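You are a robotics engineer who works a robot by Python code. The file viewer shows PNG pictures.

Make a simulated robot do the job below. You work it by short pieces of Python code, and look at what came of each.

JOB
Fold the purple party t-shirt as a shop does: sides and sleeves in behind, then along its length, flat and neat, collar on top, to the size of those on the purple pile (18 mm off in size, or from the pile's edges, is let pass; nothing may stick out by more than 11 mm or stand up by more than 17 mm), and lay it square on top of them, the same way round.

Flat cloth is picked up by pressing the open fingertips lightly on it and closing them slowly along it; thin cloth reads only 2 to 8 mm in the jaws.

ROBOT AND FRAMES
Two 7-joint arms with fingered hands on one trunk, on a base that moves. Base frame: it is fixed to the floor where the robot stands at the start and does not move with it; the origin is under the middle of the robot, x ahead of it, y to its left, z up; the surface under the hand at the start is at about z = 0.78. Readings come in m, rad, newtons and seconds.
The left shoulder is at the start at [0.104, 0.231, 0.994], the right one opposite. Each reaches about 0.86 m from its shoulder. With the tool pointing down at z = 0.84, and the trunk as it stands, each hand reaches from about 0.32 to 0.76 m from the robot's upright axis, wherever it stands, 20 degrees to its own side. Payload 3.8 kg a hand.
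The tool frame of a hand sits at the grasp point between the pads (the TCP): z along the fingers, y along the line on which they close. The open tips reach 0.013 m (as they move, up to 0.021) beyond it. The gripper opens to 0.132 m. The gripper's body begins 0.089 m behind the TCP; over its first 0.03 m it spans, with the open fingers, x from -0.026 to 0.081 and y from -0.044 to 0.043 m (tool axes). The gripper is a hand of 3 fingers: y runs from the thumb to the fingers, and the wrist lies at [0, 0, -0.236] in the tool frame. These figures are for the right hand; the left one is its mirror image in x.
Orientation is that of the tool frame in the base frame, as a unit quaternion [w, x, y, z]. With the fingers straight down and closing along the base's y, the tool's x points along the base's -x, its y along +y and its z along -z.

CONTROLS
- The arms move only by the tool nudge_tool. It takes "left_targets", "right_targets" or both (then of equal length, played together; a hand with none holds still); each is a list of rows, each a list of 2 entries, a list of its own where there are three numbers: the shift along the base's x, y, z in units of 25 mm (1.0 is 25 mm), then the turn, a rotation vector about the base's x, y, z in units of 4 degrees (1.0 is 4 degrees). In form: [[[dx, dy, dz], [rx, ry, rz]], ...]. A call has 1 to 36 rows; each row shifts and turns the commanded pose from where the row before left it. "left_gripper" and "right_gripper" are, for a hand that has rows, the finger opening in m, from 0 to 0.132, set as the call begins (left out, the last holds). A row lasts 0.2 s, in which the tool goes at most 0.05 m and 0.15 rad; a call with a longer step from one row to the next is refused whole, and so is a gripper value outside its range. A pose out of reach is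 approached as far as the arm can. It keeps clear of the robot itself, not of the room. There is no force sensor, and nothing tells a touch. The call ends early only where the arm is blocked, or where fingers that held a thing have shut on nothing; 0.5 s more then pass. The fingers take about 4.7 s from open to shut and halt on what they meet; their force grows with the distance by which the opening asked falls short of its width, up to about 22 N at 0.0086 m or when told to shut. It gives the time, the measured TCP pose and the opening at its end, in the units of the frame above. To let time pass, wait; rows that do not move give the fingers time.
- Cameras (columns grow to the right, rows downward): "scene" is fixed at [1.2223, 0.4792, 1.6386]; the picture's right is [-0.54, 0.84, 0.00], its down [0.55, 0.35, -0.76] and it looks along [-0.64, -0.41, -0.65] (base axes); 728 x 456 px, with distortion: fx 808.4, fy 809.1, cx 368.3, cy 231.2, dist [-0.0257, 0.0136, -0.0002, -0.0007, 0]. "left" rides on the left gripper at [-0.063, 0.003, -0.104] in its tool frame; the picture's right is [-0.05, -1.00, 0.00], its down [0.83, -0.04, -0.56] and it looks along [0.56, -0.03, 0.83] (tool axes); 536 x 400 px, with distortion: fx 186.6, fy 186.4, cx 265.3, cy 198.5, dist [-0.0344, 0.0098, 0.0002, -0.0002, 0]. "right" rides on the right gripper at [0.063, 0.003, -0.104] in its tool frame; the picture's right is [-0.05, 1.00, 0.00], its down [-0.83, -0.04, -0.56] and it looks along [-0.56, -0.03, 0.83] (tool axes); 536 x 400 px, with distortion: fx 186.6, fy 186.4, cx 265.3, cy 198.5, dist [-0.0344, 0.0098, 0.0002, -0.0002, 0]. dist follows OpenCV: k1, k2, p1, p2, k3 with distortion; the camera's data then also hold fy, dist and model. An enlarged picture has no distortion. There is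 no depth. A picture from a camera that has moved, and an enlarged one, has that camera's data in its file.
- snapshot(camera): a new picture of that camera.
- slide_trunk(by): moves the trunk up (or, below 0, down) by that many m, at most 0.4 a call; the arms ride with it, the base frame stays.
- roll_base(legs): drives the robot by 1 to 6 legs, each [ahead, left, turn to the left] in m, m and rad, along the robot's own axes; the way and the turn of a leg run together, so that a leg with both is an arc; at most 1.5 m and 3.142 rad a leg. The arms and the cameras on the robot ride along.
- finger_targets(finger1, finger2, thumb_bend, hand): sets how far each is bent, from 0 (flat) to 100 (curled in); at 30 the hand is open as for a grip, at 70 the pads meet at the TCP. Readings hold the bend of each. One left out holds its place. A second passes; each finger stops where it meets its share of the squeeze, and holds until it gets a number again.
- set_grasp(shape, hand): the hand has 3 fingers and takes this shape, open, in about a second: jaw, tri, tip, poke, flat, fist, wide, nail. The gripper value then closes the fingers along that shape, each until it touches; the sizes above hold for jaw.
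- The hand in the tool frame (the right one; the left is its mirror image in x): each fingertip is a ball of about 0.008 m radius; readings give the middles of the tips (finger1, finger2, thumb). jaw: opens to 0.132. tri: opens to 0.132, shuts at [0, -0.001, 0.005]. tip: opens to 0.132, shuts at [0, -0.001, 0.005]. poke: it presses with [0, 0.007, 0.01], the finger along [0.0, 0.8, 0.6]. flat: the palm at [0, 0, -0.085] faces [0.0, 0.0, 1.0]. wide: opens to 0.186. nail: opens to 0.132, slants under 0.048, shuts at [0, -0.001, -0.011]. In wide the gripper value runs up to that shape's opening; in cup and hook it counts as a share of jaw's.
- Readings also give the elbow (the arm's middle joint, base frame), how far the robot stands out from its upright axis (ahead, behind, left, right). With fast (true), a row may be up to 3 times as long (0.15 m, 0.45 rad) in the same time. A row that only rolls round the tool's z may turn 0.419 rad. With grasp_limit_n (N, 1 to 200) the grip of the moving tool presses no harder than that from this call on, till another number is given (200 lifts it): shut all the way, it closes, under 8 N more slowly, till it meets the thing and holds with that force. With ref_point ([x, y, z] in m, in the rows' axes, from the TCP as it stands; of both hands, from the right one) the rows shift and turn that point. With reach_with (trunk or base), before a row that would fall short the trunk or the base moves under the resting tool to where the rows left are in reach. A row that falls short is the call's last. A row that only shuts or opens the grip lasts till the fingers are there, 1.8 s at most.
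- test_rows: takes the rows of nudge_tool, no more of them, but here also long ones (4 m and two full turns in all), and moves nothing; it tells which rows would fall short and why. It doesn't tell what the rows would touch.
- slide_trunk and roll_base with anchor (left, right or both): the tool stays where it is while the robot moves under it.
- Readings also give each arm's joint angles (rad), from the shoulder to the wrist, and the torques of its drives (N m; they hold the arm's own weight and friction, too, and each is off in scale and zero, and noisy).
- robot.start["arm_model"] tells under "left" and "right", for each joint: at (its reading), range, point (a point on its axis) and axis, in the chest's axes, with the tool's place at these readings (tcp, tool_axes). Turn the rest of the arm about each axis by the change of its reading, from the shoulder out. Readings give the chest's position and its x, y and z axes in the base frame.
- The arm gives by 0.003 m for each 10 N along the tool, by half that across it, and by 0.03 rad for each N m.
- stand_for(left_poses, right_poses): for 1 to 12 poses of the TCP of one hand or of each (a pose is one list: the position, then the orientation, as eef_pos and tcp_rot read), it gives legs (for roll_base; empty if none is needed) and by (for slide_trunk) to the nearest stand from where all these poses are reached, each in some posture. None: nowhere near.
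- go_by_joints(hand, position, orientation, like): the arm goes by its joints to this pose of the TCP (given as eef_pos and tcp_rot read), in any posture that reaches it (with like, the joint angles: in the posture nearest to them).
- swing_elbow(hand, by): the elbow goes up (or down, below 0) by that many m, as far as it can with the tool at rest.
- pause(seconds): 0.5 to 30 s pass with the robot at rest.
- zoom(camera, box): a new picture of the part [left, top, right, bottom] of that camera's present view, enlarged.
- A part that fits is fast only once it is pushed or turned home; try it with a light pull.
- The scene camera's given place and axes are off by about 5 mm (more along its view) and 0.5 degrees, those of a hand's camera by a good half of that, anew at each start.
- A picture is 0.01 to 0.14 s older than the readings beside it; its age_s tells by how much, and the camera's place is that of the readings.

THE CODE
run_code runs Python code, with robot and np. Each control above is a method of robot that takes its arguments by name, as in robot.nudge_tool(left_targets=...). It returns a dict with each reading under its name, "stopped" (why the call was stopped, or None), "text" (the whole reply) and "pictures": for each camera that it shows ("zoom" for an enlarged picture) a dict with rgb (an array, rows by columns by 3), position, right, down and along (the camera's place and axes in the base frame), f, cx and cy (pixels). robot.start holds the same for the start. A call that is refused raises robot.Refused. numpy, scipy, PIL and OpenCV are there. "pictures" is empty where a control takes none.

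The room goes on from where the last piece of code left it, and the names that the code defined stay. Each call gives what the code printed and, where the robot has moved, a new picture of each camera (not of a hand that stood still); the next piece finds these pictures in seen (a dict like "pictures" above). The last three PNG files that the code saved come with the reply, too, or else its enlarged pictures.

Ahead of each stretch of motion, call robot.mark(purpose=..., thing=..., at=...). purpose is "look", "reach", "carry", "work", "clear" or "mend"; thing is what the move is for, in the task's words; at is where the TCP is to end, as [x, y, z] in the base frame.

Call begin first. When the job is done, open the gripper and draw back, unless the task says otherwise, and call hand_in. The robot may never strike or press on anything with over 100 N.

Request:
begin()

```text
The code runs in /workdir/runs/start0.
t: 0.0
left_eef_pos: [0.4603, 0.2115, 0.9811]
left_tcp_rot: [0.001, 0.004, 1.0, 0.0]
left_opening: 0.1319
left_shape: jaw
left_bend: [30.0, 30.0, 30.0]
left_fingertips: [[-0.0126, 0.0738, 0.0045], [0.0118, 0.0735, 0.0043], [-0.0004, -0.0748, 0.0042]]
left_joint angles: [2.684, 1.403, -1.536, 1.848, -1.031, 1.775, -0.534]
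left_joint torques: [10.46, -1.36, 5.44, -3.73, -0.07, 0.02, 0.05]
left_elbow: [0.2929, 0.4481, 1.1421]
right_eef_pos: [0.5271, -0.1828, 1.0656]
right_tcp_rot: [-0.001, -0.004, 1.0, 0.0]
right_opening: 0.1319
right_shape: jaw
right_bend: [30.0, 30.0, 30.0]
right_fingertips: [[0.0121, 0.0743, 0.0046], [-0.0118, 0.0737, 0.005], [0.0002, -0.075, 0.0046]]
right_joint angles: [2.916, -0.127, 1.805, 1.321, 1.117, 2.009, 0.897]
right_joint torques: [15.22, 5.77, -4.07, -1.11, 0.01, 0.05, -0.04]
right_elbow: [0.3029, -0.041, 1.1641]
trunk travel left (down, up): [-0.276, 0.206]
robot x, y, heading: [-0.0015, 0.0001, -0.002]
stands out: [0.58, 0.29, 0.52, 0.31]
chest position: [0.059, -0.0001, 0.9792]
chest axes: [[0.8299, 0.0, -0.5579], [0.0, 1.0, 0.0], [0.5579, 0.0, 0.8299]]
at 0 s; pictures: scene, right, left
```

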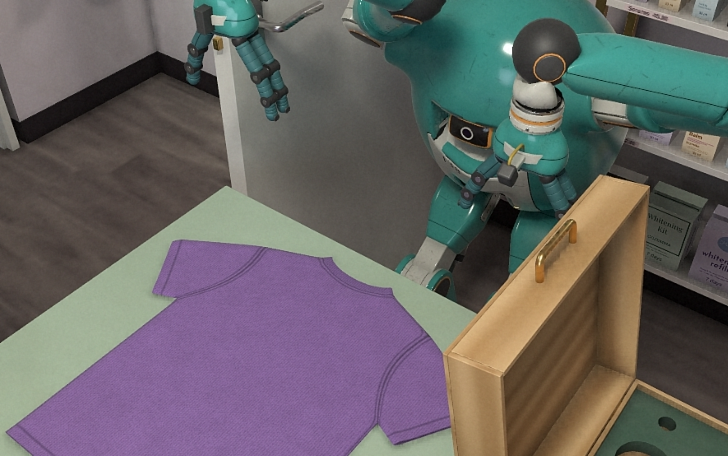

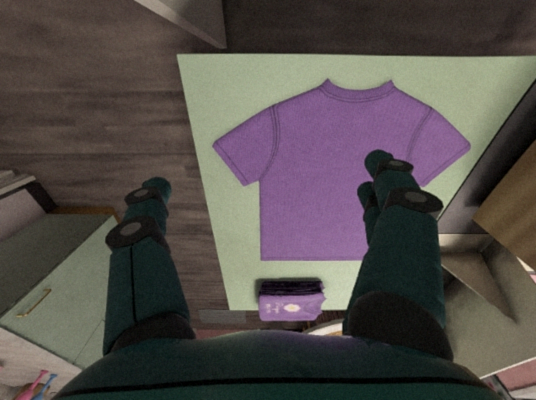

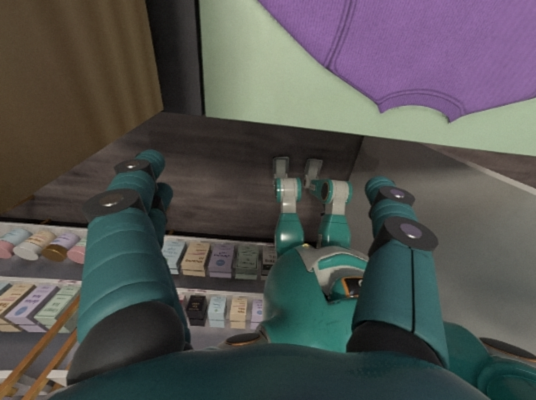

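```python
import numpy as np, cv2, json
from PIL import Image
s=robot.start
print(s.keys())
for k,p in s['pictures'].items():
    print(k,{a:(b if a!='rgb' else b.shape) for a,b in p.items()})
print(s['arm_model'])
z=robot.zoom(camera='right',box=[230,255,350,345])
print({a:(b if a!='rgb' else b.shape) for a,b in z['pictures']['zoom'].items()})
z2=robot.zoom(camera='right',box=[160,30,536,330])
```

```text
dict_keys(['stopped', 'text', 't', 'left_eef_pos', 'left_tcp_rot', 'left_opening', 'left_shape', 'left_bend', 'left_fingertips', 'left_joint angles', 'left_joint torques', 'left_elbow', 'right_eef_pos', 'right_tcp_rot', 'right_opening', 'right_shape', 'right_bend', 'right_fingertips', 'right_joint angles', 'right_joint torques', 'right_elbow', 'trunk travel left (down, up)', 'robot x, y, heading', 'stands out', 'chest position', 'chest axes', 'pictures', 'arm_model'])
scene {'position': array([1.2223, 0.4792, 1.6386]), 'right': array([-0.5426,  0.84  ,  0.    ]), 'down': array([ 0.5495,  0.355 , -0.7563]), 'along': array([-0.6353, -0.4104, -0.6542]), 'f': 808.4, 'cx': 368.3, 'cy': 231.2, 'fy': 809.1, 'dist': array([-0.0257,  0.0136, -0.0002, -0.0007,  0.    ]), 'model': 'radial', 'age_s': 0.037, 'rgb': (456, 728, 3)}
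right {'position': array([ 0.4641, -0.1799,  1.1704]), 'right': array([0.0433, 0.9991, 0.0012]), 'down': array([ 0.8309, -0.0367,  0.5553]), 'along': array([ 0.5549, -0.023 , -0.8316]), 'f': 186.6, 'cx': 265.3, 'cy': 198.5, 'fy': 186.4, 'dist': array([-0.0344,  0.0098,  0.0002, -0.0002,  0.    ]), 'model': 'radial', 'age_s': 0.029, 'rgb': (400, 536, 3)}
left {'position': array([0.5228, 0.2142, 1.0852]), 'right': array([ 4.44e-02, -9.99e-01, -2.00e-04]), 'down': array([-0.8322, -0.0371,  0.5533]), 'along': array([-0.5528, -0.0245, -0.833 ]), 'f': 186.6, 'cx': 265.3, 'cy': 198.5, 'fy': 186.4, 'dist': array([-0.0344,  0.0098,  0.0002, -0.0002,  0.    ]), 'model': 'radial', 'age_s': 0.026, 'rgb': (400, 536, 3)}
{'left': {'at': [2.68449, 1.40359, -1.53589, 1.84865, -1.03079, 1.77552, -0.5332], 'range': [[-1.15192, 2.96706], [-0.40143, 2.56563], [-2.56563, 2.56563], [0.03491, 2.51327], [-2.86234, 2.86234], [-2.00713, 2.00713], [-3.00197, 3.00197]], 'point': [[0.02, 0.1739, 0.0], [0.029, 0.2315, 0.037], [0.0482, 0.3024, 0.0998], [0.1038, 0.4481, 0.2656], [0.1404, 0.3829, 0.3316], [0.1999, 0.2116, 0.4214], [0.2306, 0.2115, 0.3757]], 'axis': [[0.0, -0.9553, -0.2955], [-0.8973, -0.1304, 0.4217], [-0.1988, -0.7335, -0.6499], [0.9105, 0.1071, -0.3993], [-0.2941, 0.8467, -0.4435], [0.7174, 0.5021, 0.4829], [-0.5586, 0.0005, 0.8295]], 'slides': [False, False, False, False, False, False, False], 'tcp': [0.3319, 0.2115, 0.2253], 'tool_axes': [[-0.8294, 0.0072, -0.5586], [0.0062, 1.0, 0.0036], [0.5586, -0.0005, -0.8295]]}, 'right': {'at': [2.91697, -0.12741, 1.80484, 1.32104, 1.11736, 2.00818, 0.89675], 'range': [[-1.15192, 2.96706], [-0.40143, 2.56563], [-2.56563, 2.56563], [0.03491, 2.51327], [-2.86234, 2.86234], [-2.00713, 2.00713], [-3.00197, 3.00197]], 'point': [[0.02, -0.1739, 0.0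], [0.0245, -0.231, 0.0385], [0.0441, -0.1673, 0.1086], [0.0992, -0.0408, 0.2896], [0.1366, -0.0698, 0.3774], [0.2087, -0.1829, 0.529], [0.2394, -0.1829, 0.4833]], 'axis': [[0.0, -0.9553, 0.2955], [0.9749, -0.0658, -0.2127], [0.2026, 0.6582, 0.7251], [0.9269, 0.11, -0.3589], [0.3562, -0.559, 0.7488], [0.5123, 0.787, 0.3438], [0.557, 0.0003, -0.8305]], 'slides': [False, False, False, False, False, False, False], 'tcp': [0.3404, -0.1828, 0.3327], 'tool_axes': [[-0.8305, -0.0091, -0.557], [-0.0077, 1.0, -0.0049], [0.557, 0.0003, -0.8305]]}}
{'position': array([ 0.4641, -0.1799,  1.1704]), 'right': array([0.0433, 0.9991, 0.0012]), 'down': array([ 0.8309, -0.0367,  0.5553]), 'along': array([ 0.5549, -0.023 , -0.8316]), 'f': 792.3, 'cx': 160.3, 'cy': -241.3, 'age_s': 0.029, 'rgb': (396, 536, 3)}
at 0 s; pictures: 002_zoom.png, 003_zoom.png
```

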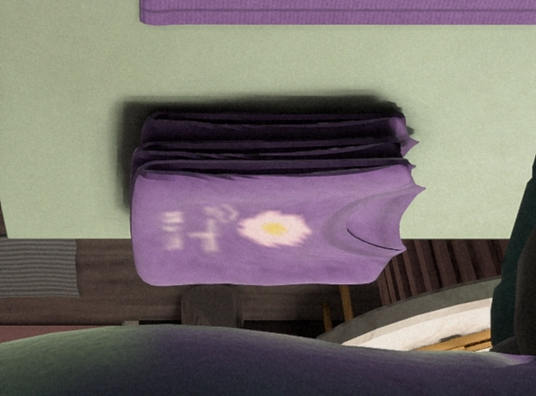

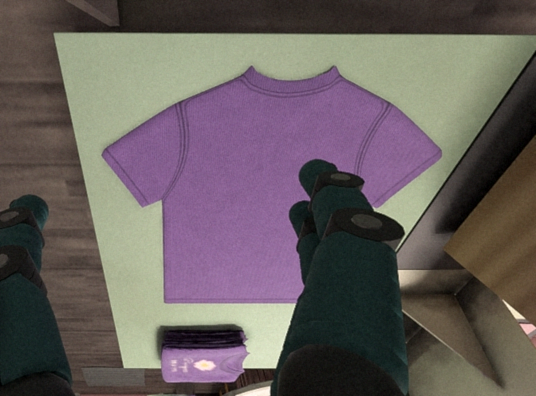

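```python
def proj(p,P):
    P=np.asarray(P,float); d=P-p['position']
    x=d@p['right']; y=d@p['down']; zz=d@p['along']
    x=x/zz; y=y/zz
    if 'dist' in p and p['dist'] is not None:
        k1,k2,p1,p2,k3=p['dist']; r2=x*x+y*y
        f=1+k1*r2+k2*r2*r2+k3*r2**3
        x,y=x*f+2*p1*x*y+p2*(r2+2*x*x), y*f+p1*(r2+2*y*y)+2*p2*x*y
    u=p['f']*x+p['cx']; v=p.get('fy',p['f'])*y+p['cy']
    u=np.where(zz>0.01,u,-1e4); 
    return np.stack([u,v],-1)
def ray(p,uv):
    K=np.array([[p['f'],0,p['cx']],[0,p.get('fy',p['f']),p['cy']],[0,0,1]])
    D=np.array(p['dist'],float) if p.get('dist') is not None else np.zeros(5)
    q=cv2.undistortPointsIter(np.array(uv,float).reshape(-1,1,2),K,D,None,None,(3,50,1e-9)).reshape(-1,2)
    d=q[:,:1]*p['right']+q[:,1:]*p['down']+p['along']
    return d/np.linalg.norm(d,axis=1,keepdims=True)
def bp(p,uv,z=0.78):
    d=ray(p,uv); t=(z-p['position'][2])/d[:,2]
    return p['position']+d*t[:,None]
def ortho(p,xr,yr,z=0.78,res=0.001,grid=0.05,name=None):
    # image: up = +x, left = +y
    xs=np.arange(xr[1],xr[0],-res); ys=np.arange(yr[1],yr[0],-res)
    Y,X=np.meshgrid(ys,xs); P=np.stack([X,Y,np.full_like(X,z)],-1)
    uv=proj(p,P).astype(np.float32)
    im=cv2.remap(np.ascontiguousarray(p['rgb']),uv[...,0],uv[...,1],cv2.INTER_CUBIC)
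    if grid:
        im=im.copy(); ov=im.copy()
        for x in np.arange(np.ceil(xr[0]/grid)*grid,xr[1],grid):
            r=int(round((xr[1]-x)/res)); cv2.line(ov,(0,r),(im.shape[1],r),(255,255,0),1); cv2.putText(im,'%.2f'%x,(2,r-2),0,0.4,(255,255,255),1)
        for y in np.arange(np.ceil(yr[0]/grid)*grid,yr[1],grid):
            c=int(round((yr[1]-y)/res)); cv2.line(ov,(c,0),(c,im.shape[0]),(255,255,0),1); cv2.putText(im,'%.2f'%y,(c+2,12),0,0.4,(255,255,255),1)
        im=cv2.addWeighted(im,0.8,ov,0.2,0)
    if name: Image.fromarray(im).save(name)
    return im
P0=s['pictures']
ortho(P0['right'],(0.25,1.45),(-0.55,0.45),res=0.00125,name='a.png')
ortho(P0['scene'],(0.25,1.05),(-0.55,0.45),res=0.00125,name='b.png')
ortho(P0['left'],(0.25,0.75),(-0.55,0.45),res=0.00125,name='c.png')
```

```text
at 0 s; pictures: a.png, b.png, c.png
```

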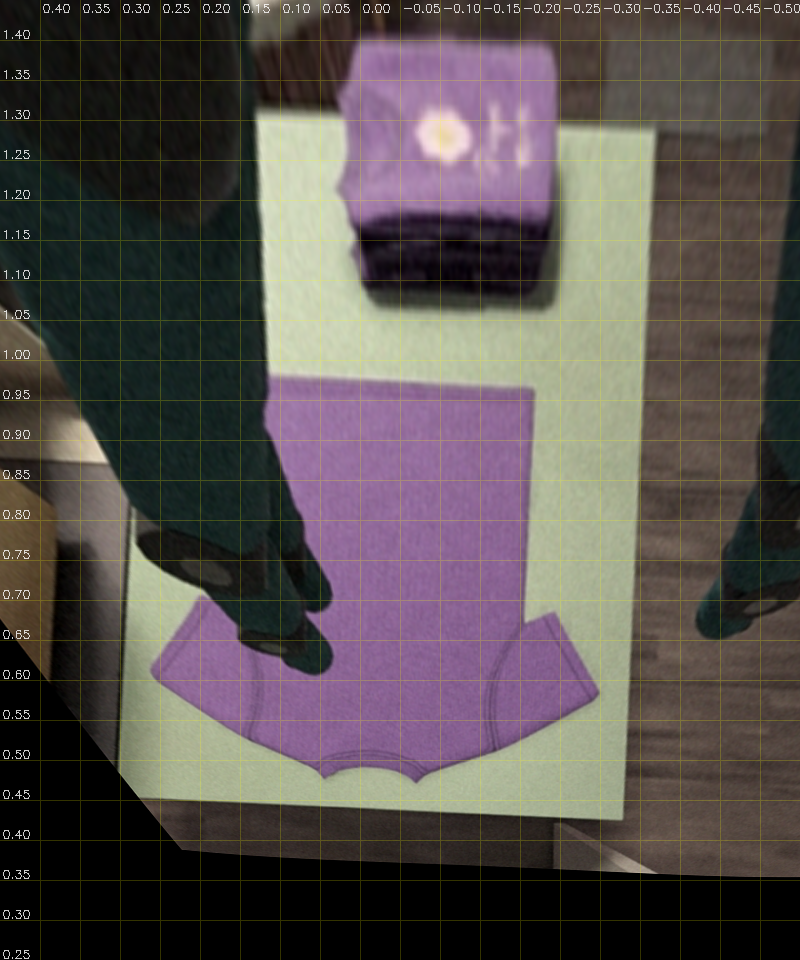

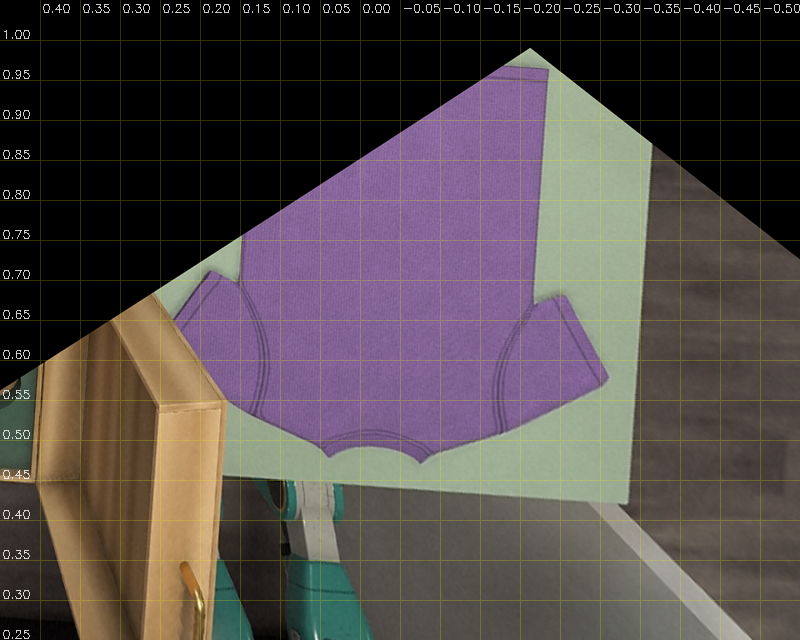

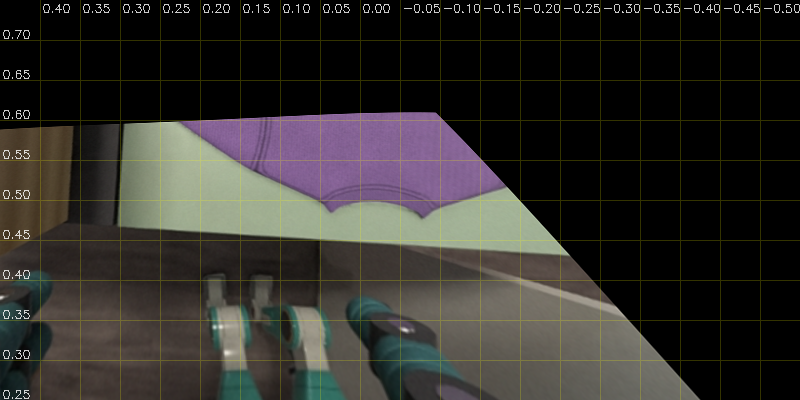

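```python
qd=[0,0,1,0]
for nm,kw in [('pile both',dict(left_poses=[[1.17,-0.02,0.85]+qd],right_poses=[[1.17,-0.22,0.85]+qd])),
              ('pile right',dict(right_poses=[[1.17,-0.12,0.85]+qd])),
              ('pile left',dict(left_poses=[[1.17,-0.12,0.85]+qd])),
              ('hem',dict(left_poses=[[0.96,0.13,0.79]+qd],right_poses=[[0.95,-0.2,0.79]+qd])),
              ]:
    try:
        r=robot.stand_for(**kw); print(nm,r['text'])
    except Exception as e: print(nm,e)
z=robot.zoom(camera='right',box=[0,0,268,200])
z=robot.zoom(camera='right',box=[0,150,268,350])
z=robot.zoom(camera='right',box=[300,50,536,400])
```

```text
pile both legs: [[0.75, -0.45, 0.0], [0.0, 0.0, 0.524]]
by: 0.1
pile right legs: [[0.9, -0.45, 0.0], [0.0, 0.0, 0.524]]
by: 0.1
pile left legs: [[0.675, -0.6, 0.0]]
by: 0.0
hem legs: [[0.75, -0.525, 0.0], [0.0, 0.0, 0.524]]
by: 0.0
at 0 s; pictures: scene, 008_zoom.png, 009_zoom.png, 010_zoom.png
```

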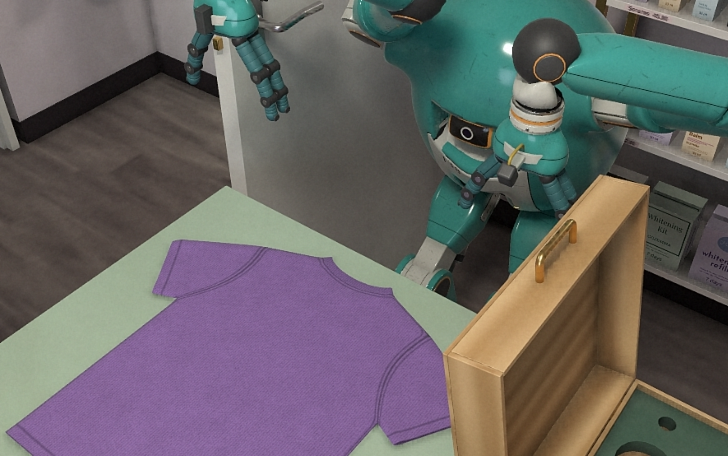

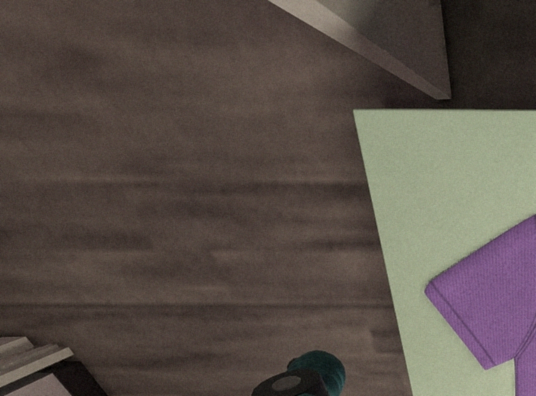

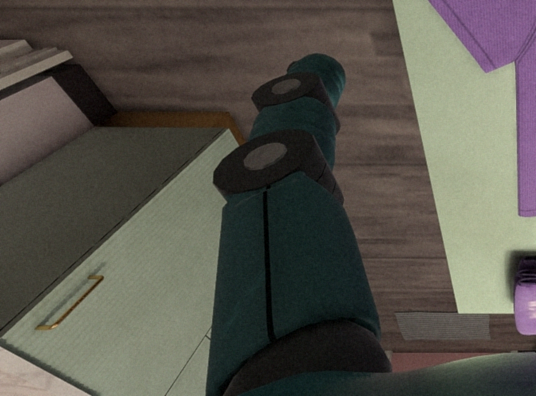

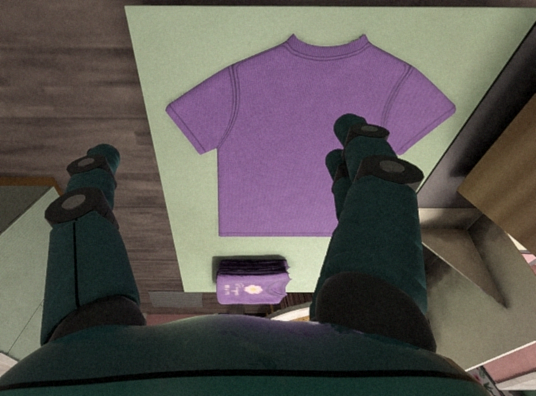

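```python
from scipy.spatial.transform import Rotation as Rot
def q2R(q): return Rot.from_quat([q[1],q[2],q[3],q[0]])
def R2q(R): 
    q=R.as_quat(); return [float(q[3]),float(q[0]),float(q[1]),float(q[2])]
RD=q2R([0,0,1,0])
def ori(yaw=0,pitch=0,roll=0):
    # yaw about tool axis first (closing dir = y rotated by yaw), then pitch (fingers tip forward +x), then roll about x
    return Rot.from_euler('x',roll,degrees=True)*Rot.from_euler('y',-pitch,degrees=True)*Rot.from_euler('z',yaw,degrees=True)*RD
print(ori(0,30).apply([0,0,1]))
for pitch in (0,30,50,70):
  for x in (0.75,0.85,0.95,1.0,1.05,1.1,1.15,1.2):
    r=robot.stand_for(right_poses=[[x,-0.2,0.84]+R2q(ori(0,pitch))])
    print(pitch,x,r['text'].replace('\n',' '))
```

```text
[ 0.5        0.        -0.8660254]
0 0.75 legs: [[0.225, 0.0, 0.0]] by: 0.0
0 0.85 legs: [[0.225, 0.0, 0.0], [0.0, 0.0, 0.262]] by: 0.0
0 0.95 legs: [[0.3, 0.0, 0.0], [0.0, 0.0, 0.524]] by: 0.1
0 1.0 legs: [[0.3, 0.0, 0.0], [0.0, 0.0, 0.524]] by: 0.1
0 1.05 legs: [[0.3, 0.0, 0.0], [0.0, 0.0, 1.047]] by: 0.1
0 1.1 legs: [[0.75, -0.45, 0.0], [0.0, 0.0, 0.524]] by: 0.1
0 1.15 legs: [[0.75, -0.45, 0.0], [0.0, 0.0, 0.524]] by: 0.1
0 1.2 legs: [[0.75, -0.45, 0.0], [0.0, 0.0, 0.524]] by: 0.1
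30 0.75 legs: [[0.075, 0.0, 0.0]] by: 0.0
30 0.85 legs: [[0.15, 0.0, 0.0]] by: 0.0
30 0.95 legs: [[0.225, 0.0, 0.0]] by: 0.0
30 1.0 legs: [[0.225, 0.0, 0.0], [0.0, 0.0, 0.262]] by: 0.0
30 1.05 legs: [[0.3, 0.0, 0.0], [0.0, 0.0, 0.262]] by: 0.1
30 1.1 legs: [[0.3, 0.0, 0.0], [0.0, 0.0, 0.524]] by: 0.1
30 1.15 legs: [[0.3, 0.0, 0.0], [0.0, 0.0, 1.047]] by: 0.1
30 1.2 legs: [[0.75, -0.45, 0.0], [0.0, 0.0, 0.524]] by: 0.1
50 0.75 legs: [] by: 0.0
50 0.85 legs: [[0.075, 0.0, 0.0]] by: 0.0
50 0.95 legs: [[0.225, 0.0, 0.0]] by: 0.0
50 1.0 legs: [[0.225, 0.0, 0.0]] by: 0.0
50 1.05 legs: [[0.225, 0.0, 0.0], [0.0, 0.0, 0.262]] by: 0.0
50 1.1 legs: [[0.225, 0.0, 0.0], [0.0, 0.0, 0.524]] by: 0.0
50 1.15 legs: [[0.3, 0.0, 0.0], [0.0, 0.0, 0.524]] by: 0.1
50 1.2 legs: [[0.3, 0.0, 0.0], [0.0, 0.0, 1.047]] by: 0.1
70 0.75 legs: [] by: 0.0
70 0.85 legs: [[0.075, 0.0, 0.0]] by: 0.0
70 0.95 legs: [[0.15, 0.0, 0.0]] by: 0.0
70 1.0 legs: [[0.225, 0.0, 0.0]] by: 0.0
70 1.05 legs: [[0.225, 0.0, 0.0]] by: -0.1
70 1.1 legs: [[0.225, 0.0, 0.0], [0.0, 0.0, 0.262]] by: 0.0
70 1.15 legs: [[0.225, 0.0, 0.0], [0.0, 0.0, 0.524]] by: -0.1
70 1.2 legs: [[0.3, 0.0, 0.0], [0.0, 0.0, 1.047]] by: 0.1
at 0 s; pictures: scene
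```

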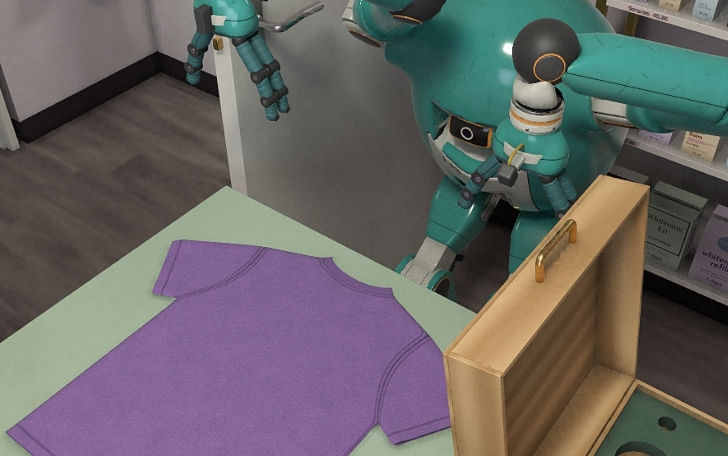

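```python
a=ortho(P0['right'],(-0.6,3.0),(-2.0,2.0),z=0,res=0.005,grid=0.25)
b=ortho(P0['left'],(-1.0,1.0),(-2.0,2.0),z=0,res=0.005,grid=0.25)
c=ortho(P0['scene'],(-1.5,0.6),(-2.0,2.0),z=0,res=0.005,grid=0.25)
Image.fromarray(a).save('a.png'); Image.fromarray(np.vstack([b,c])).save('b.png')
z=robot.zoom(camera='right',box=[400,180,536,400])['pictures']['zoom']['rgb']
z2=robot.zoom(camera='left',box=[0,0,268,200])['pictures']['zoom']['rgb']
Image.fromarray(np.vstack([z,z2])).save('c.png')
```

```text
at 0 s; pictures: a.png, b.png, c.png
```

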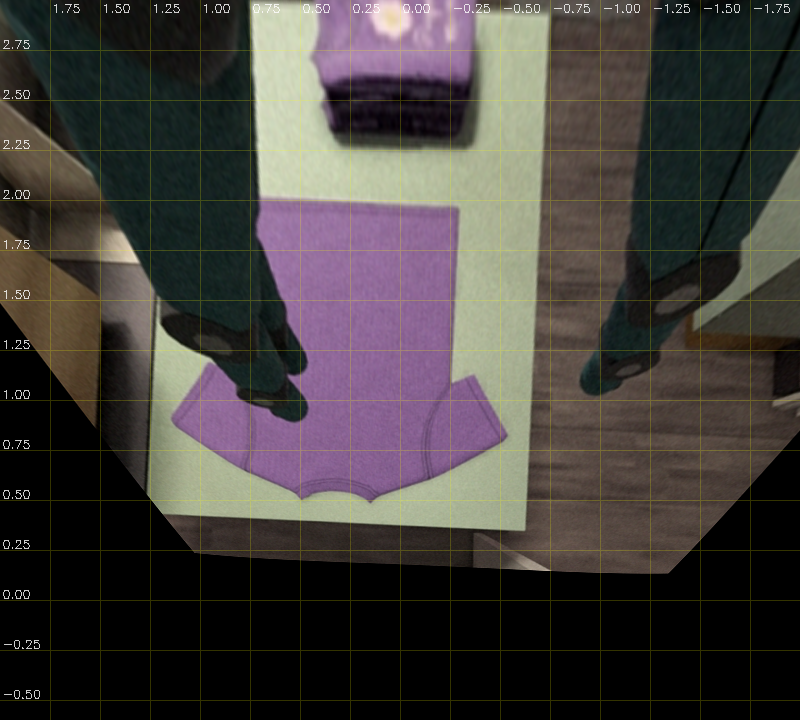

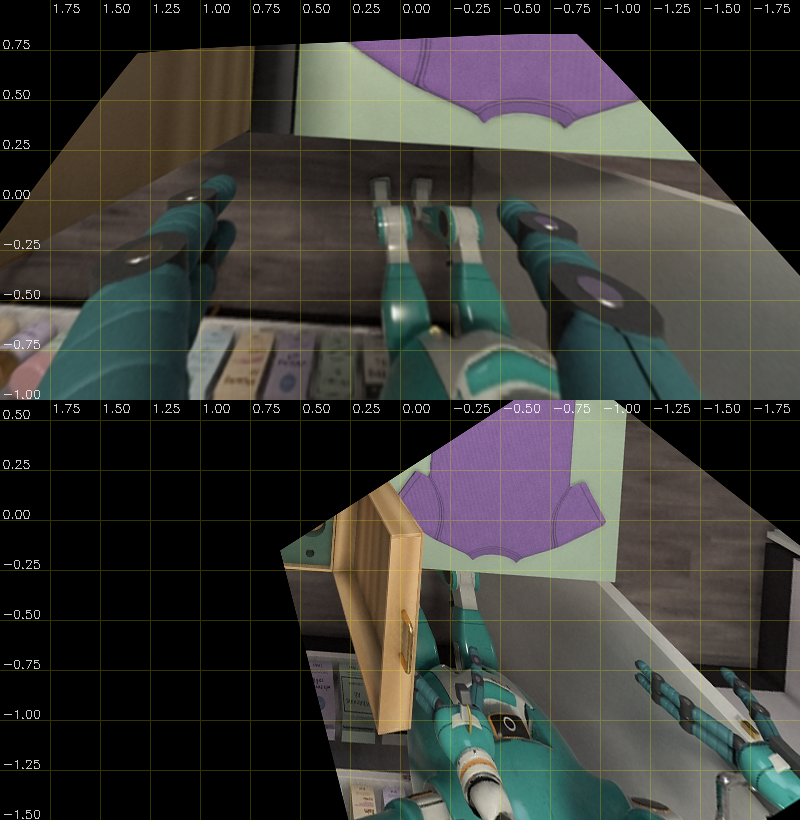

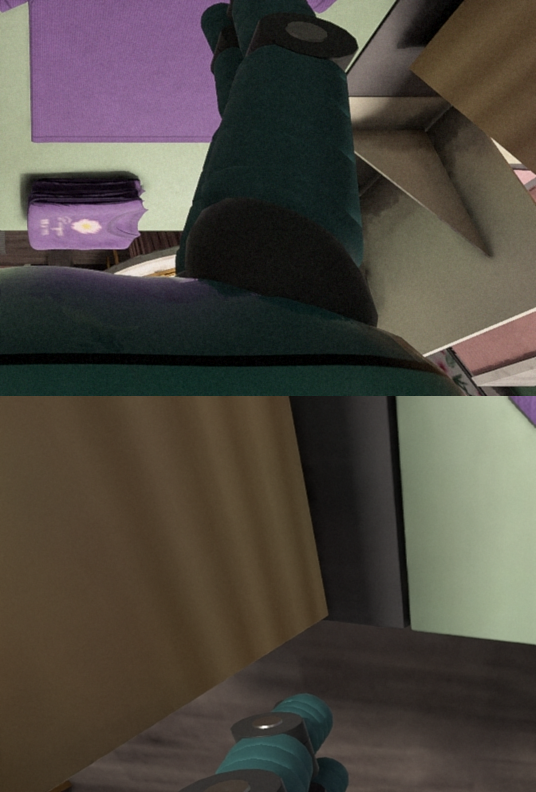

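```python
for pitch in (30,45,60,75):
  for x in (1.0,1.05,1.1,1.15,1.2):
    r=robot.stand_for(left_poses=[[x,-0.02,0.85]+R2q(ori(0,pitch))],right_poses=[[x,-0.22,0.85]+R2q(ori(0,pitch))])
    print(pitch,x,r['text'].replace('\n',' '))
r=robot.test_rows(right_targets=[[[8,0,-9],[0,0,0]],[[4,0,0],[0,0,0]],[[4,0,0],[0,0,0]]])
print(r)
z=robot.zoom(camera='scene',box=[290,230,440,330])
z=robot.zoom(camera='scene',box=[130,220,290,320])
z=robot.zoom(camera='right',box=[250,268,335,330])
```

```text
30 1.0 legs: [[0.3, 0.0, 0.0]] by: 0.1
30 1.05 legs: [[0.75, -0.525, 0.0], [0.0, 0.0, 0.262]] by: 0.0
30 1.1 legs: [[0.75, -0.525, 0.0], [0.0, 0.0, 0.524]] by: 0.0
30 1.15 legs: [[0.75, -0.525, 0.0], [0.0, 0.0, 0.524]] by: 0.0
30 1.2 legs: [[0.75, -0.525, 0.0], [0.0, 0.0, 0.524]] by: 0.0
45 1.0 legs: [[0.3, 0.0, 0.0]] by: 0.1
45 1.05 legs: [[0.3, 0.0, 0.0]] by: 0.1
45 1.1 legs: [[0.75, -0.525, 0.0], [0.0, 0.0, 0.262]] by: 0.0
45 1.15 legs: [[0.75, -0.525, 0.0], [0.0, 0.0, 0.262]] by: 0.0
45 1.2 legs: [[0.75, -0.525, 0.0], [0.0, 0.0, 0.524]] by: 0.0
60 1.0 legs: [[0.3, 0.0, 0.0]] by: 0.1
60 1.05 legs: [[0.3, 0.0, 0.0]] by: 0.1
60 1.1 legs: [[0.75, -0.525, 0.0], [0.0, 0.0, 0.262]] by: 0.0
60 1.15 legs: [[0.75, -0.525, 0.0], [0.0, 0.0, 0.262]] by: 0.0
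60 1.2 legs: [[0.75, -0.525, 0.0], [0.0, 0.0, 0.524]] by: 0.0
75 1.0 legs: [[0.225, 0.0, 0.0]] by: -0.1
75 1.05 legs: [[0.225, 0.0, 0.0]] by: -0.1
75 1.1 legs: [[0.75, -0.525, 0.0], [0.0, 0.0, 0.524]] by: 0.0
75 1.15 legs: [[0.75, -0.525, 0.0], [0.0, 0.0, 0.524]] by: 0.0
75 1.2 legs: [[0.75, -0.525, 0.0], [0.0, 0.0, 0.524]] by: 0.0
{'stopped': None, 'text': 'right hand would fall short: row 1, 2, 3 (row 1: the arm is stretched; short by 0.011 m and 0.0 rad; no clear posture reaches the last pose from here; it does with the base 0.3 m ahead and 0.0 to the left; with reach_with the robot looks for a place from which the rows are in reach)\nright fingertips at the last pose, as now bent (base frame): [[0.914, -0.109, 0.836], [0.938, -0.109, 0.836], [0.928, -0.258, 0.837]]', 'right hand would fall short': 'row 1, 2, 3 (row 1: the arm is stretched; short by 0.011 m and 0.0 rad; no clear posture reaches the last pose from here; it does with the base 0.3 m ahead and 0.0 to the left; with reach_with the robot looks for a place from which the rows are in reach)', 'right fingertips at the last pose, as now bent (base frame)': [[0.914, -0.109, 0.836], [0.938, -0.109, 0.836], [0.928, -0.258, 0.837]], 'pictures': {}}
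at 0 s; pictures: scene, 068_zoom.png, 069_zoom.png, 070_zoom.png
```

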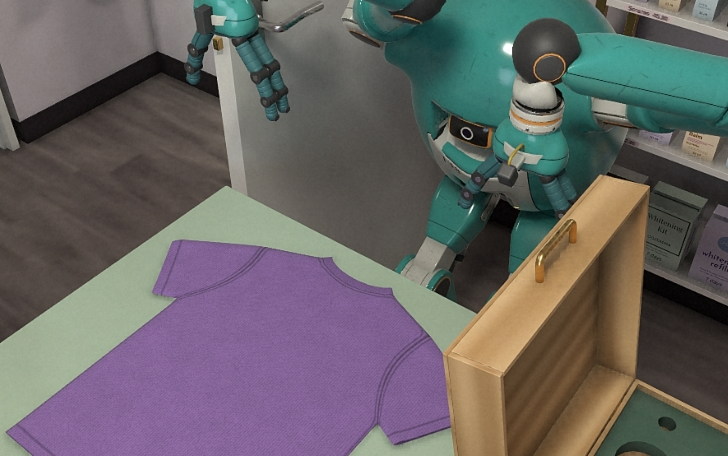

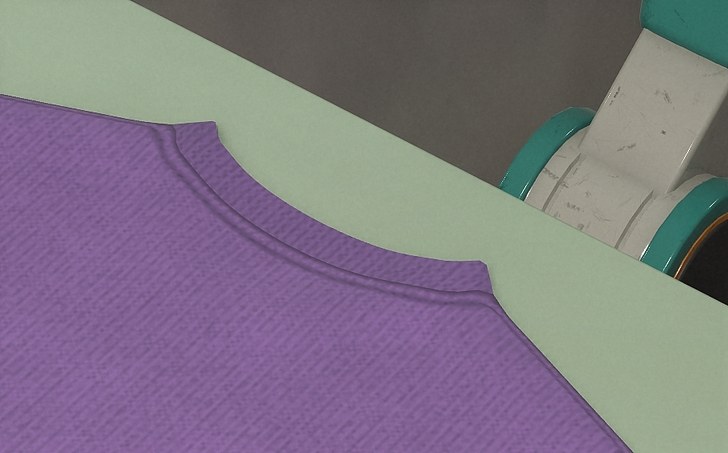

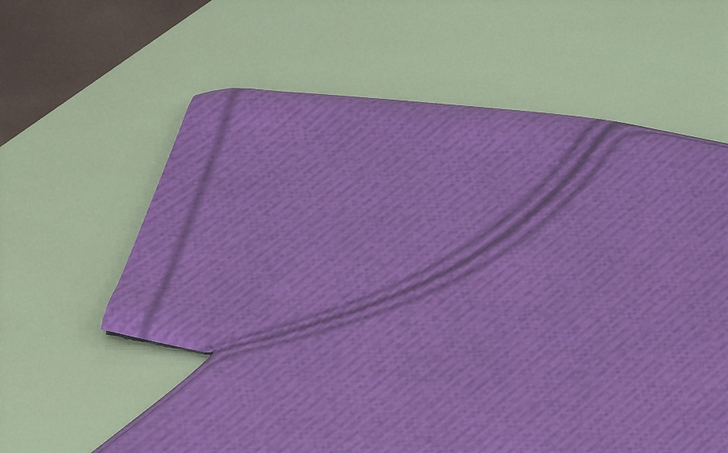

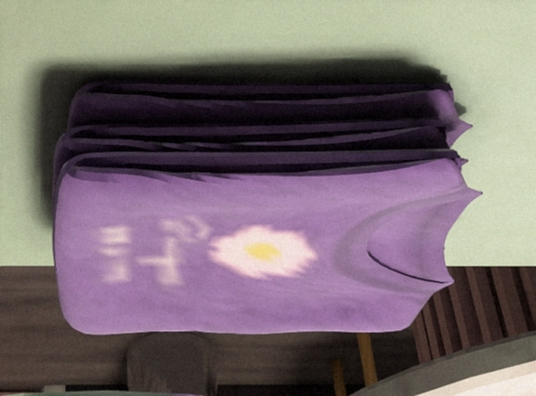

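```python
AM=s['arm_model']
def fk(hand,q,chest=None):
    m=AM[hand]; R=np.eye(3); t=np.zeros(3); pts=[]; axs=[]
    for i in range(7):
        a=np.array(m['axis'][i]); a/=np.linalg.norm(a); p=np.array(m['point'][i])
        pts.append(R@p+t); axs.append(R@a)
        Ri=Rot.from_rotvec(a*(q[i]-m['at'][i])).as_matrix()
        t=R@(p-Ri@p)+t; R=R@Ri
    tcp=R@np.array(m['tcp'])+t; Rt=R@np.array(m['tool_axes']).T
    pts=np.array(pts); axs=np.array(axs)
    if chest is not None:
        c,C=chest; return c+C@tcp, C@Rt, pts@C.T+c, axs@C.T
    return tcp,Rt,pts,axs
def chest_of(r): return np.array(r['chest position']), np.array(r['chest axes']).T
ch0=chest_of(s)
for h in ('left','right'):
    p,R,pts,ax=fk(h,s[h+'_joint angles'],ch0); print(h,p.round(4),R.round(3)); print(pts.round(3))
    q=np.array(s[h+'_joint angles'])
    for e in (0.035,0.2,0.4,0.6):
        q[3]=e; p,R,pts,ax=fk(h,q,ch0); print(e,np.linalg.norm(pts[5]-pts[1]))
def tri(obs):
    A=np.zeros((3,3)); b=np.zeros(3); ds=[]
    for p,uv in obs:
        d=ray(p,[uv])[0]; M=np.eye(3)-np.outer(d,d); A+=M; b+=M@p['position']; ds.append((p['position'],M))
    X=np.linalg.solve(A,b); return X,[round(float(np.linalg.norm(M@(X-o))),4) for o,M in ds]
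def zoom(cam,box,name=None):
    p=robot.zoom(camera=cam,box=[int(v) for v in box])['pictures']['zoom']
    if name: Image.fromarray(p['rgb']).save(name)
    return p
ZS=zoom('scene',[290,230,440,330]); ZR=zoom('right',[310,60,410,135]); ZL=zoom('left',[365,75,475,155])
```

```text
left [0.4604 0.2112 0.9809] [[-1.     0.008  0.001]
 [ 0.008  1.    -0.001]
 [-0.001 -0.001 -1.   ]]
[[0.076 0.174 0.968]
 [0.104 0.231 0.994]
 [0.155 0.302 1.035]
 [0.293 0.448 1.142]
 [0.361 0.383 1.176]
 [0.46  0.211 1.217]
 [0.46  0.211 1.162]]
0.035 0.6208604718616381
0.2 0.6227377488381469
0.4 0.619343856845379
0.6 0.6097716224935766
right [ 0.527 -0.183  1.065] [[-1.    -0.008 -0.003]
 [-0.008  1.     0.001]
 [ 0.003  0.001 -1.   ]]
[[ 0.076 -0.174  0.968]
 [ 0.101 -0.231  0.997]
 [ 0.156 -0.167  1.045]
 [ 0.303 -0.041  1.164]
 [ 0.383 -0.07   1.216]
 [ 0.528 -0.183  1.301]
 [ 0.528 -0.183  1.246]]
0.035 0.6210178905477722
0.2 0.6228868394574979
0.4 0.6194814895416771
0.6 0.6098964100042619
at 0 s; pictures: 072_zoom.png, 073_zoom.png, 074_zoom.png
```

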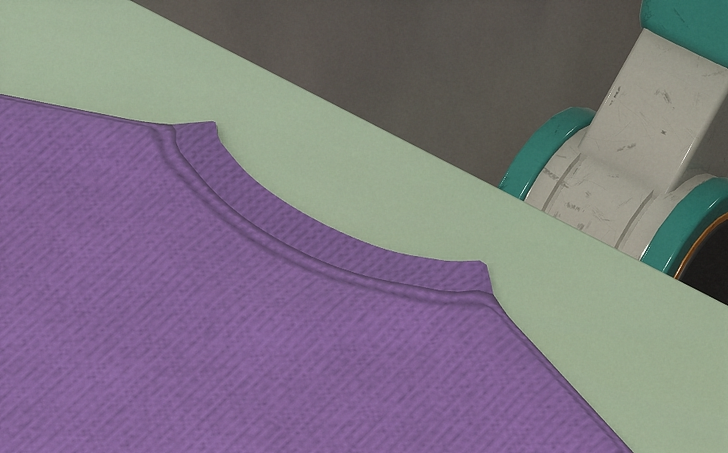

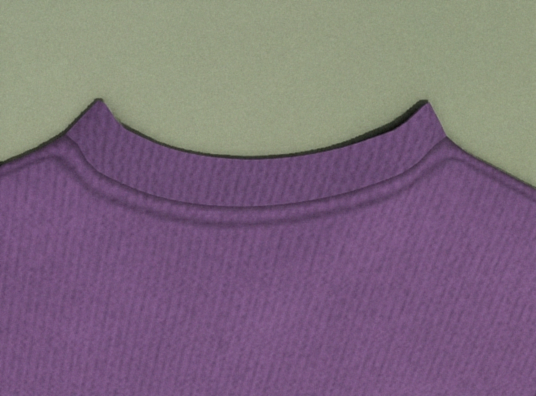

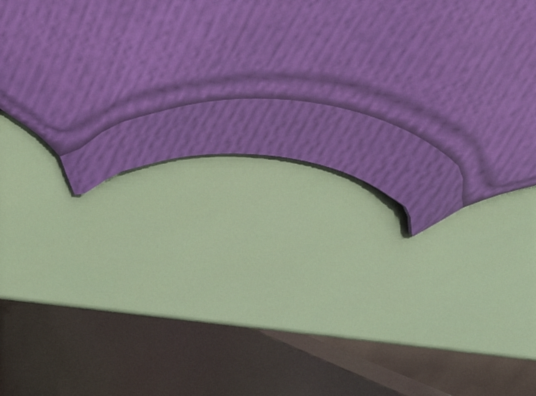

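```python
for nm,a,b,c in [('tipR',(214,122),(99,99),(410,236)),('tipL',(484,262),(426,100),(77,195))]:
    print(nm,tri([(ZS,a),(ZR,b),(ZL,c)]),tri([(ZR,b),(ZL,c)]),tri([(ZS,a),(ZR,b)]),tri([(ZS,a),(ZL,c)]))
def hi_ortho(cam,base,xr,yr,z=0.78,res=0.001,name=None,grid=0.05,tile=None,zmax=None):
    # sharp top view made of enlarged tiles
    xs=np.arange(xr[1],xr[0],-res); ys=np.arange(yr[1],yr[0],-res)
    Y,X=np.meshgrid(ys,xs); P=np.stack([X,Y,np.full_like(X,z)],-1)
    uv=proj(base,P); H,W=base['rgb'].shape[:2]
    ok=(uv[...,0]>=0)&(uv[...,0]<W)&(uv[...,1]>=0)&(uv[...,1]<H)
    out=np.zeros(X.shape+(3,),np.uint8)
    tw,th=tile or ((W//4),(H//4))
    for u0 in range(int(uv[...,0][ok].min()),int(uv[...,0][ok].max())+1,tw):
        for v0 in range(int(uv[...,1][ok].min()),int(uv[...,1][ok].max())+1,th):
            m=ok&(uv[...,0]>=u0)&(uv[...,0]<u0+tw)&(uv[...,1]>=v0)&(uv[...,1]<v0+th)
            if not m.any(): continue
            box=[max(0,u0-6),max(0,v0-5),min(W,u0+tw+6),min(H,v0+th+5)]
            if box[2]-box[0]<30: box[0]=box[2]-30
            if box[3]-box[1]<30: box[1]=box[3]-30
            zp=zoom(cam,box); w=proj(zp,P).astype(np.float32)
            im=cv2.remap(np.ascontiguousarray(zp['rgb']),w[...,0],w[...,1],cv2.INTER_LINEAR,borderMode=cv2.BORDER_REPLICATE)
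            out[m]=im[m]
    raw=out.copy()
    if grid:
        ov=out.copy()
        for x in np.arange(np.ceil(xr[0]/grid)*grid,xr[1],grid):
            r=int(round((xr[1]-x)/res)); cv2.line(ov,(0,r),(out.shape[1],r),(255,255,0),1); cv2.putText(out,'%.2f'%x,(2,r-2),0,0.4,(255,255,255),1)
        for y in np.arange(np.ceil(yr[0]/grid)*grid,yr[1],grid):
            c=int(round((yr[1]-y)/res)); cv2.line(ov,(c,0),(c,out.shape[0]),(255,255,0),1); cv2.putText(out,'%.2f'%y,(c+2,12),0,0.4,(255,255,255),1)
        out=cv2.addWeighted(out,0.8,ov,0.2,0)
    if name: Image.fromarray(out).save(name)
    return raw
A=hi_ortho('right',P0['right'],(0.4,1.45),(-0.4,0.35),name='a.png')
B=hi_ortho('scene',P0['scene'],(0.4,1.05),(-0.4,0.35),name='b.png')
```

```text
tipR (array([ 0.47466006, -0.07137499,  0.78589474]), [0.0014, 0.0035, 0.0032]) (array([ 0.47436783, -0.07157791,  0.78757497]), [0.0032, 0.0032]) (array([ 0.47236392, -0.07099728,  0.78306381]), [0.0016, 0.0016]) (array([ 0.47822913, -0.0690329 ,  0.78922746]), [0.001, 0.001])
tipL (array([0.48079499, 0.04103967, 0.78444136]), [0.0017, 0.0046, 0.0042]) (array([0.48047117, 0.0403749 , 0.78663791]), [0.0042, 0.0042]) (array([0.47803124, 0.04216772, 0.78175372]), [0.0022, 0.0022]) (array([0.485119  , 0.04281398, 0.78840107]), [0.0016, 0.0016])
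at 0 s; pictures: a.png, b.png
```

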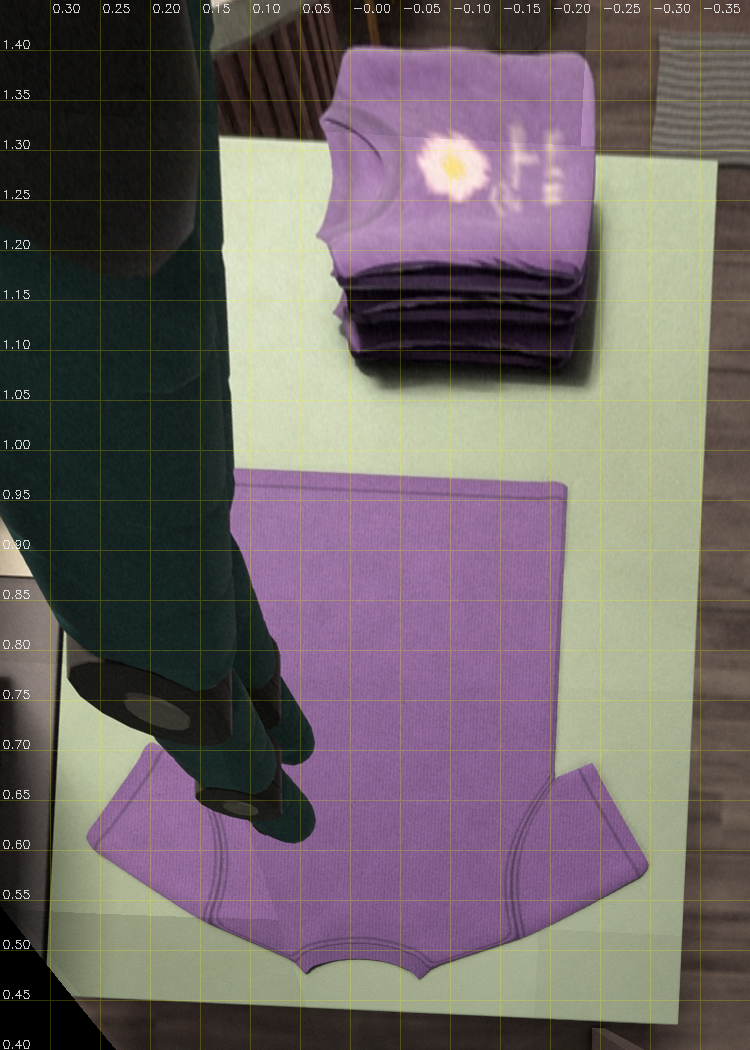

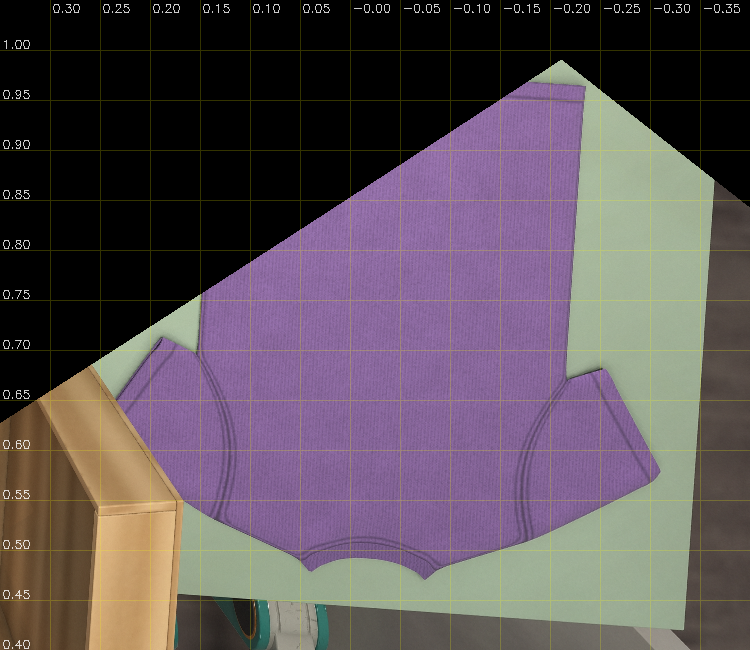

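```python
Z1=zoom('scene',[170,0,430,160],'a.png')
Z2=zoom('scene',[350,0,728,300],'b.png')
Z3=zoom('left',[236,130,536,400],'c.png')
```

```text
at 0 s; pictures: a.png, b.png, c.png
```

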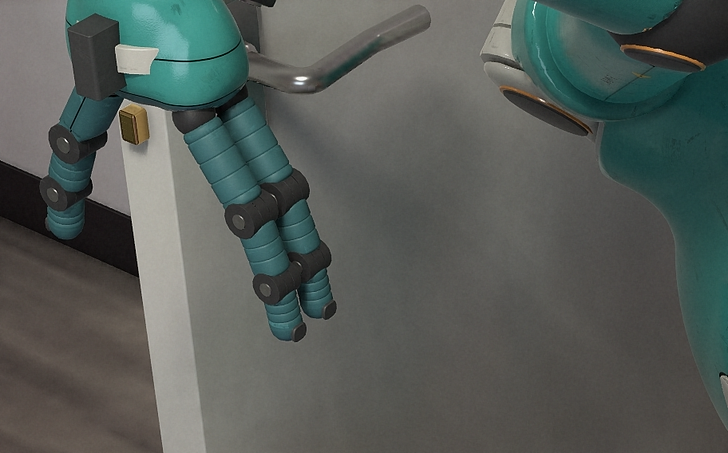

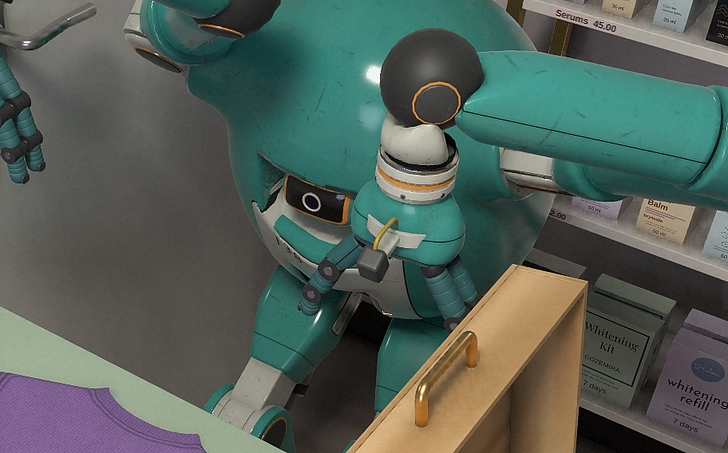

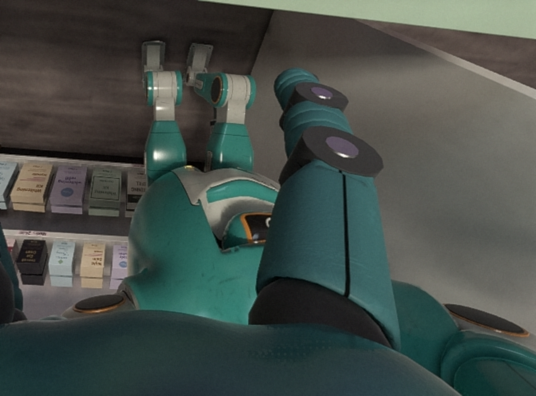

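```python
def hit(p,uv,axis,val):
    d=ray(p,[uv])[0]; t=(val-p['position'][axis])/d[axis]; return (p['position']+d*t).round(3)
print('door foot',bp(P0['right'],[(225,49)],0), bp(Z3,[(272,10),(245,85)],0))
print('door edge',[hit(Z1,u,1,-0.365) for u in [(168,110),(205,450)]],[hit(Z1,u,0,0.33) for u in [(168,110),(205,450),(125,150),(165,450)]])
print('latch',hit(Z1,(133,125),1,-0.385))
for yy in (-0.30,-0.315): print('lever',hit(Z1,(305,80),1,yy),hit(Z1,(425,17),1,yy))
print('neck',hit(Z1,(250,65),1,-0.355))
# lid
print('lid foot',bp(P0['left'],[(164,110)],0.78),bp(P0['left'],[(164,110)],0.83),bp(P0['right'],[(473,219)],0.78),bp(P0['right'],[(473,219)],0.83))
for yy in (0.33,0.36,0.39): print(yy,[hit(P0['scene'],u,1,yy) for u in [(444,352),(600,176)]])
print('hinge',hit(P0['scene'],(636,378),2,0.83),hit(P0['scene'],(636,378),2,0.85))
print('lidtop near',tri([(P0['scene'],(600,176)),(P0['left'],(5,215))]))
# body silhouette on y=0 plane (upper bound) and camera in the belly
print('belly cam',tri([(Z2,(312,201)),(Z3,(272,228))]))
print('knees',tri([(Z2,(245,395)),(Z3,(235,88))]))
Z4=zoom('left',[0,60,200,260],'a.png')
```

```text
door foot [[ 0.34154479 -0.37367313  0.        ]] [[ 0.26148166 -0.36193646  0.        ]
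 [-0.08706488 -0.3517252   0.        ]]
door edge [array([ 0.333, -0.365,  1.013]), array([ 0.337, -0.365,  0.772])] [array([ 0.33 , -0.368,  1.011]), array([ 0.33 , -0.372,  0.765]), array([ 0.33 , -0.407,  0.974]), array([ 0.33 , -0.408,  0.75 ])]
latch [ 0.343 -0.385  1.002]
lever [ 0.284 -0.3    1.03 ] [ 0.164 -0.3    1.021]
lever [ 0.266 -0.315  1.018] [ 0.144 -0.315  1.009]
neck [ 0.268 -0.355  1.018]
lid foot [[0.47401337 0.36522176 0.78      ]] [[0.48200594 0.34048032 0.83      ]] [[0.8193551  0.38888512 0.78      ]] [[0.77385624 0.31603867 0.83      ]]
0.33 [array([0.899, 0.33 , 1.228]), array([0.582, 0.33 , 1.173])]
0.36 [array([0.964, 0.36 , 1.31 ]), array([0.711, 0.36 , 1.267])]
0.39 [array([1.029, 0.39 , 1.393]), array([0.84 , 0.39 , 1.361])]
hinge [0.492 0.411 0.83 ] [0.51  0.413 0.85 ]
lidtop near (array([0.46901563, 0.29660342, 1.06071816]), [0.0248, 0.0248])
belly cam (array([0.17940762, 0.00297862, 0.87641389]), [0.0002, 0.0002])
knees (array([ 0.24900365, -0.02184083,  0.61529538]), [0.0087, 0.0087])
at 0 s; pictures: a.png
```

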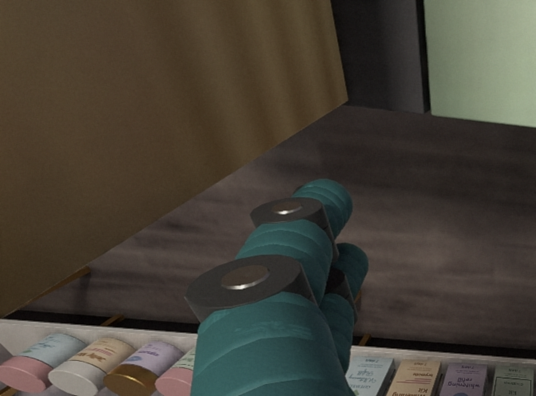

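```python
LOG=[s]
def show(r):
    LOG.append(r)
    print('stopped',r['stopped'],'t',r.get('t'))
    for h in ('left','right'):
        if h+'_eef_pos' in r:
            print(h,r[h+'_eef_pos'],r[h+'_tcp_rot'],'open',r[h+'_opening'],'bend',r.get(h+'_bend'),'elbow',r.get(h+'_elbow'))
            print('   q',r.get(h+'_joint angles'),'tau',r.get(h+'_joint torques'))
    for k in ('robot x, y, heading','stands out','chest position','chest axes','trunk travel left (down, up)'):
        if k in r: print(k,r[k],end='; ')
    print()
robot.mark(purpose='reach',thing='purple party t-shirt',at=[0.527,-0.183,1.185])
r=robot.slide_trunk(by=0.12); show(r)
```

```text
stopped None t 2.0
left [0.4609, 0.2113, 1.0993] [-0.003, 0.004, 1.0, 0.0] open 0.1319 bend [30.0, 30.0, 30.0] elbow [0.317, 0.4351, 1.1999]
   q [2.065, 1.239, -0.937, 1.745, -1.201, 2.011, -0.475] tau [12.56, 1.82, 5.62, -2.65, -0.01, 0.13, 0.06]
right [0.5283, -0.1829, 1.1843] [0.0, -0.004, 1.0, 0.0] open 0.1319 bend [30.0, 30.0, 30.0] elbow [0.2928, -0.0571, 1.2841]
   q [2.738, -0.086, 1.861, 1.197, 1.162, 2.007, 0.969] tau [15.93, 6.28, -5.66, -1.93, 0.01, 0.18, -0.01]
robot x, y, heading [-0.0014, 0.0001, -0.002]; stands out [0.58, 0.28, 0.51, 0.31]; chest position [0.036, 0.0003, 1.0962]; chest axes [[0.9105, 0.0, -0.4134], [0.0, 1.0, 0.0], [0.4134, 0.0, 0.9105]]; trunk travel left (down, up) [-0.396, 0.086];
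at 2 s; pictures: scene, right, left
```

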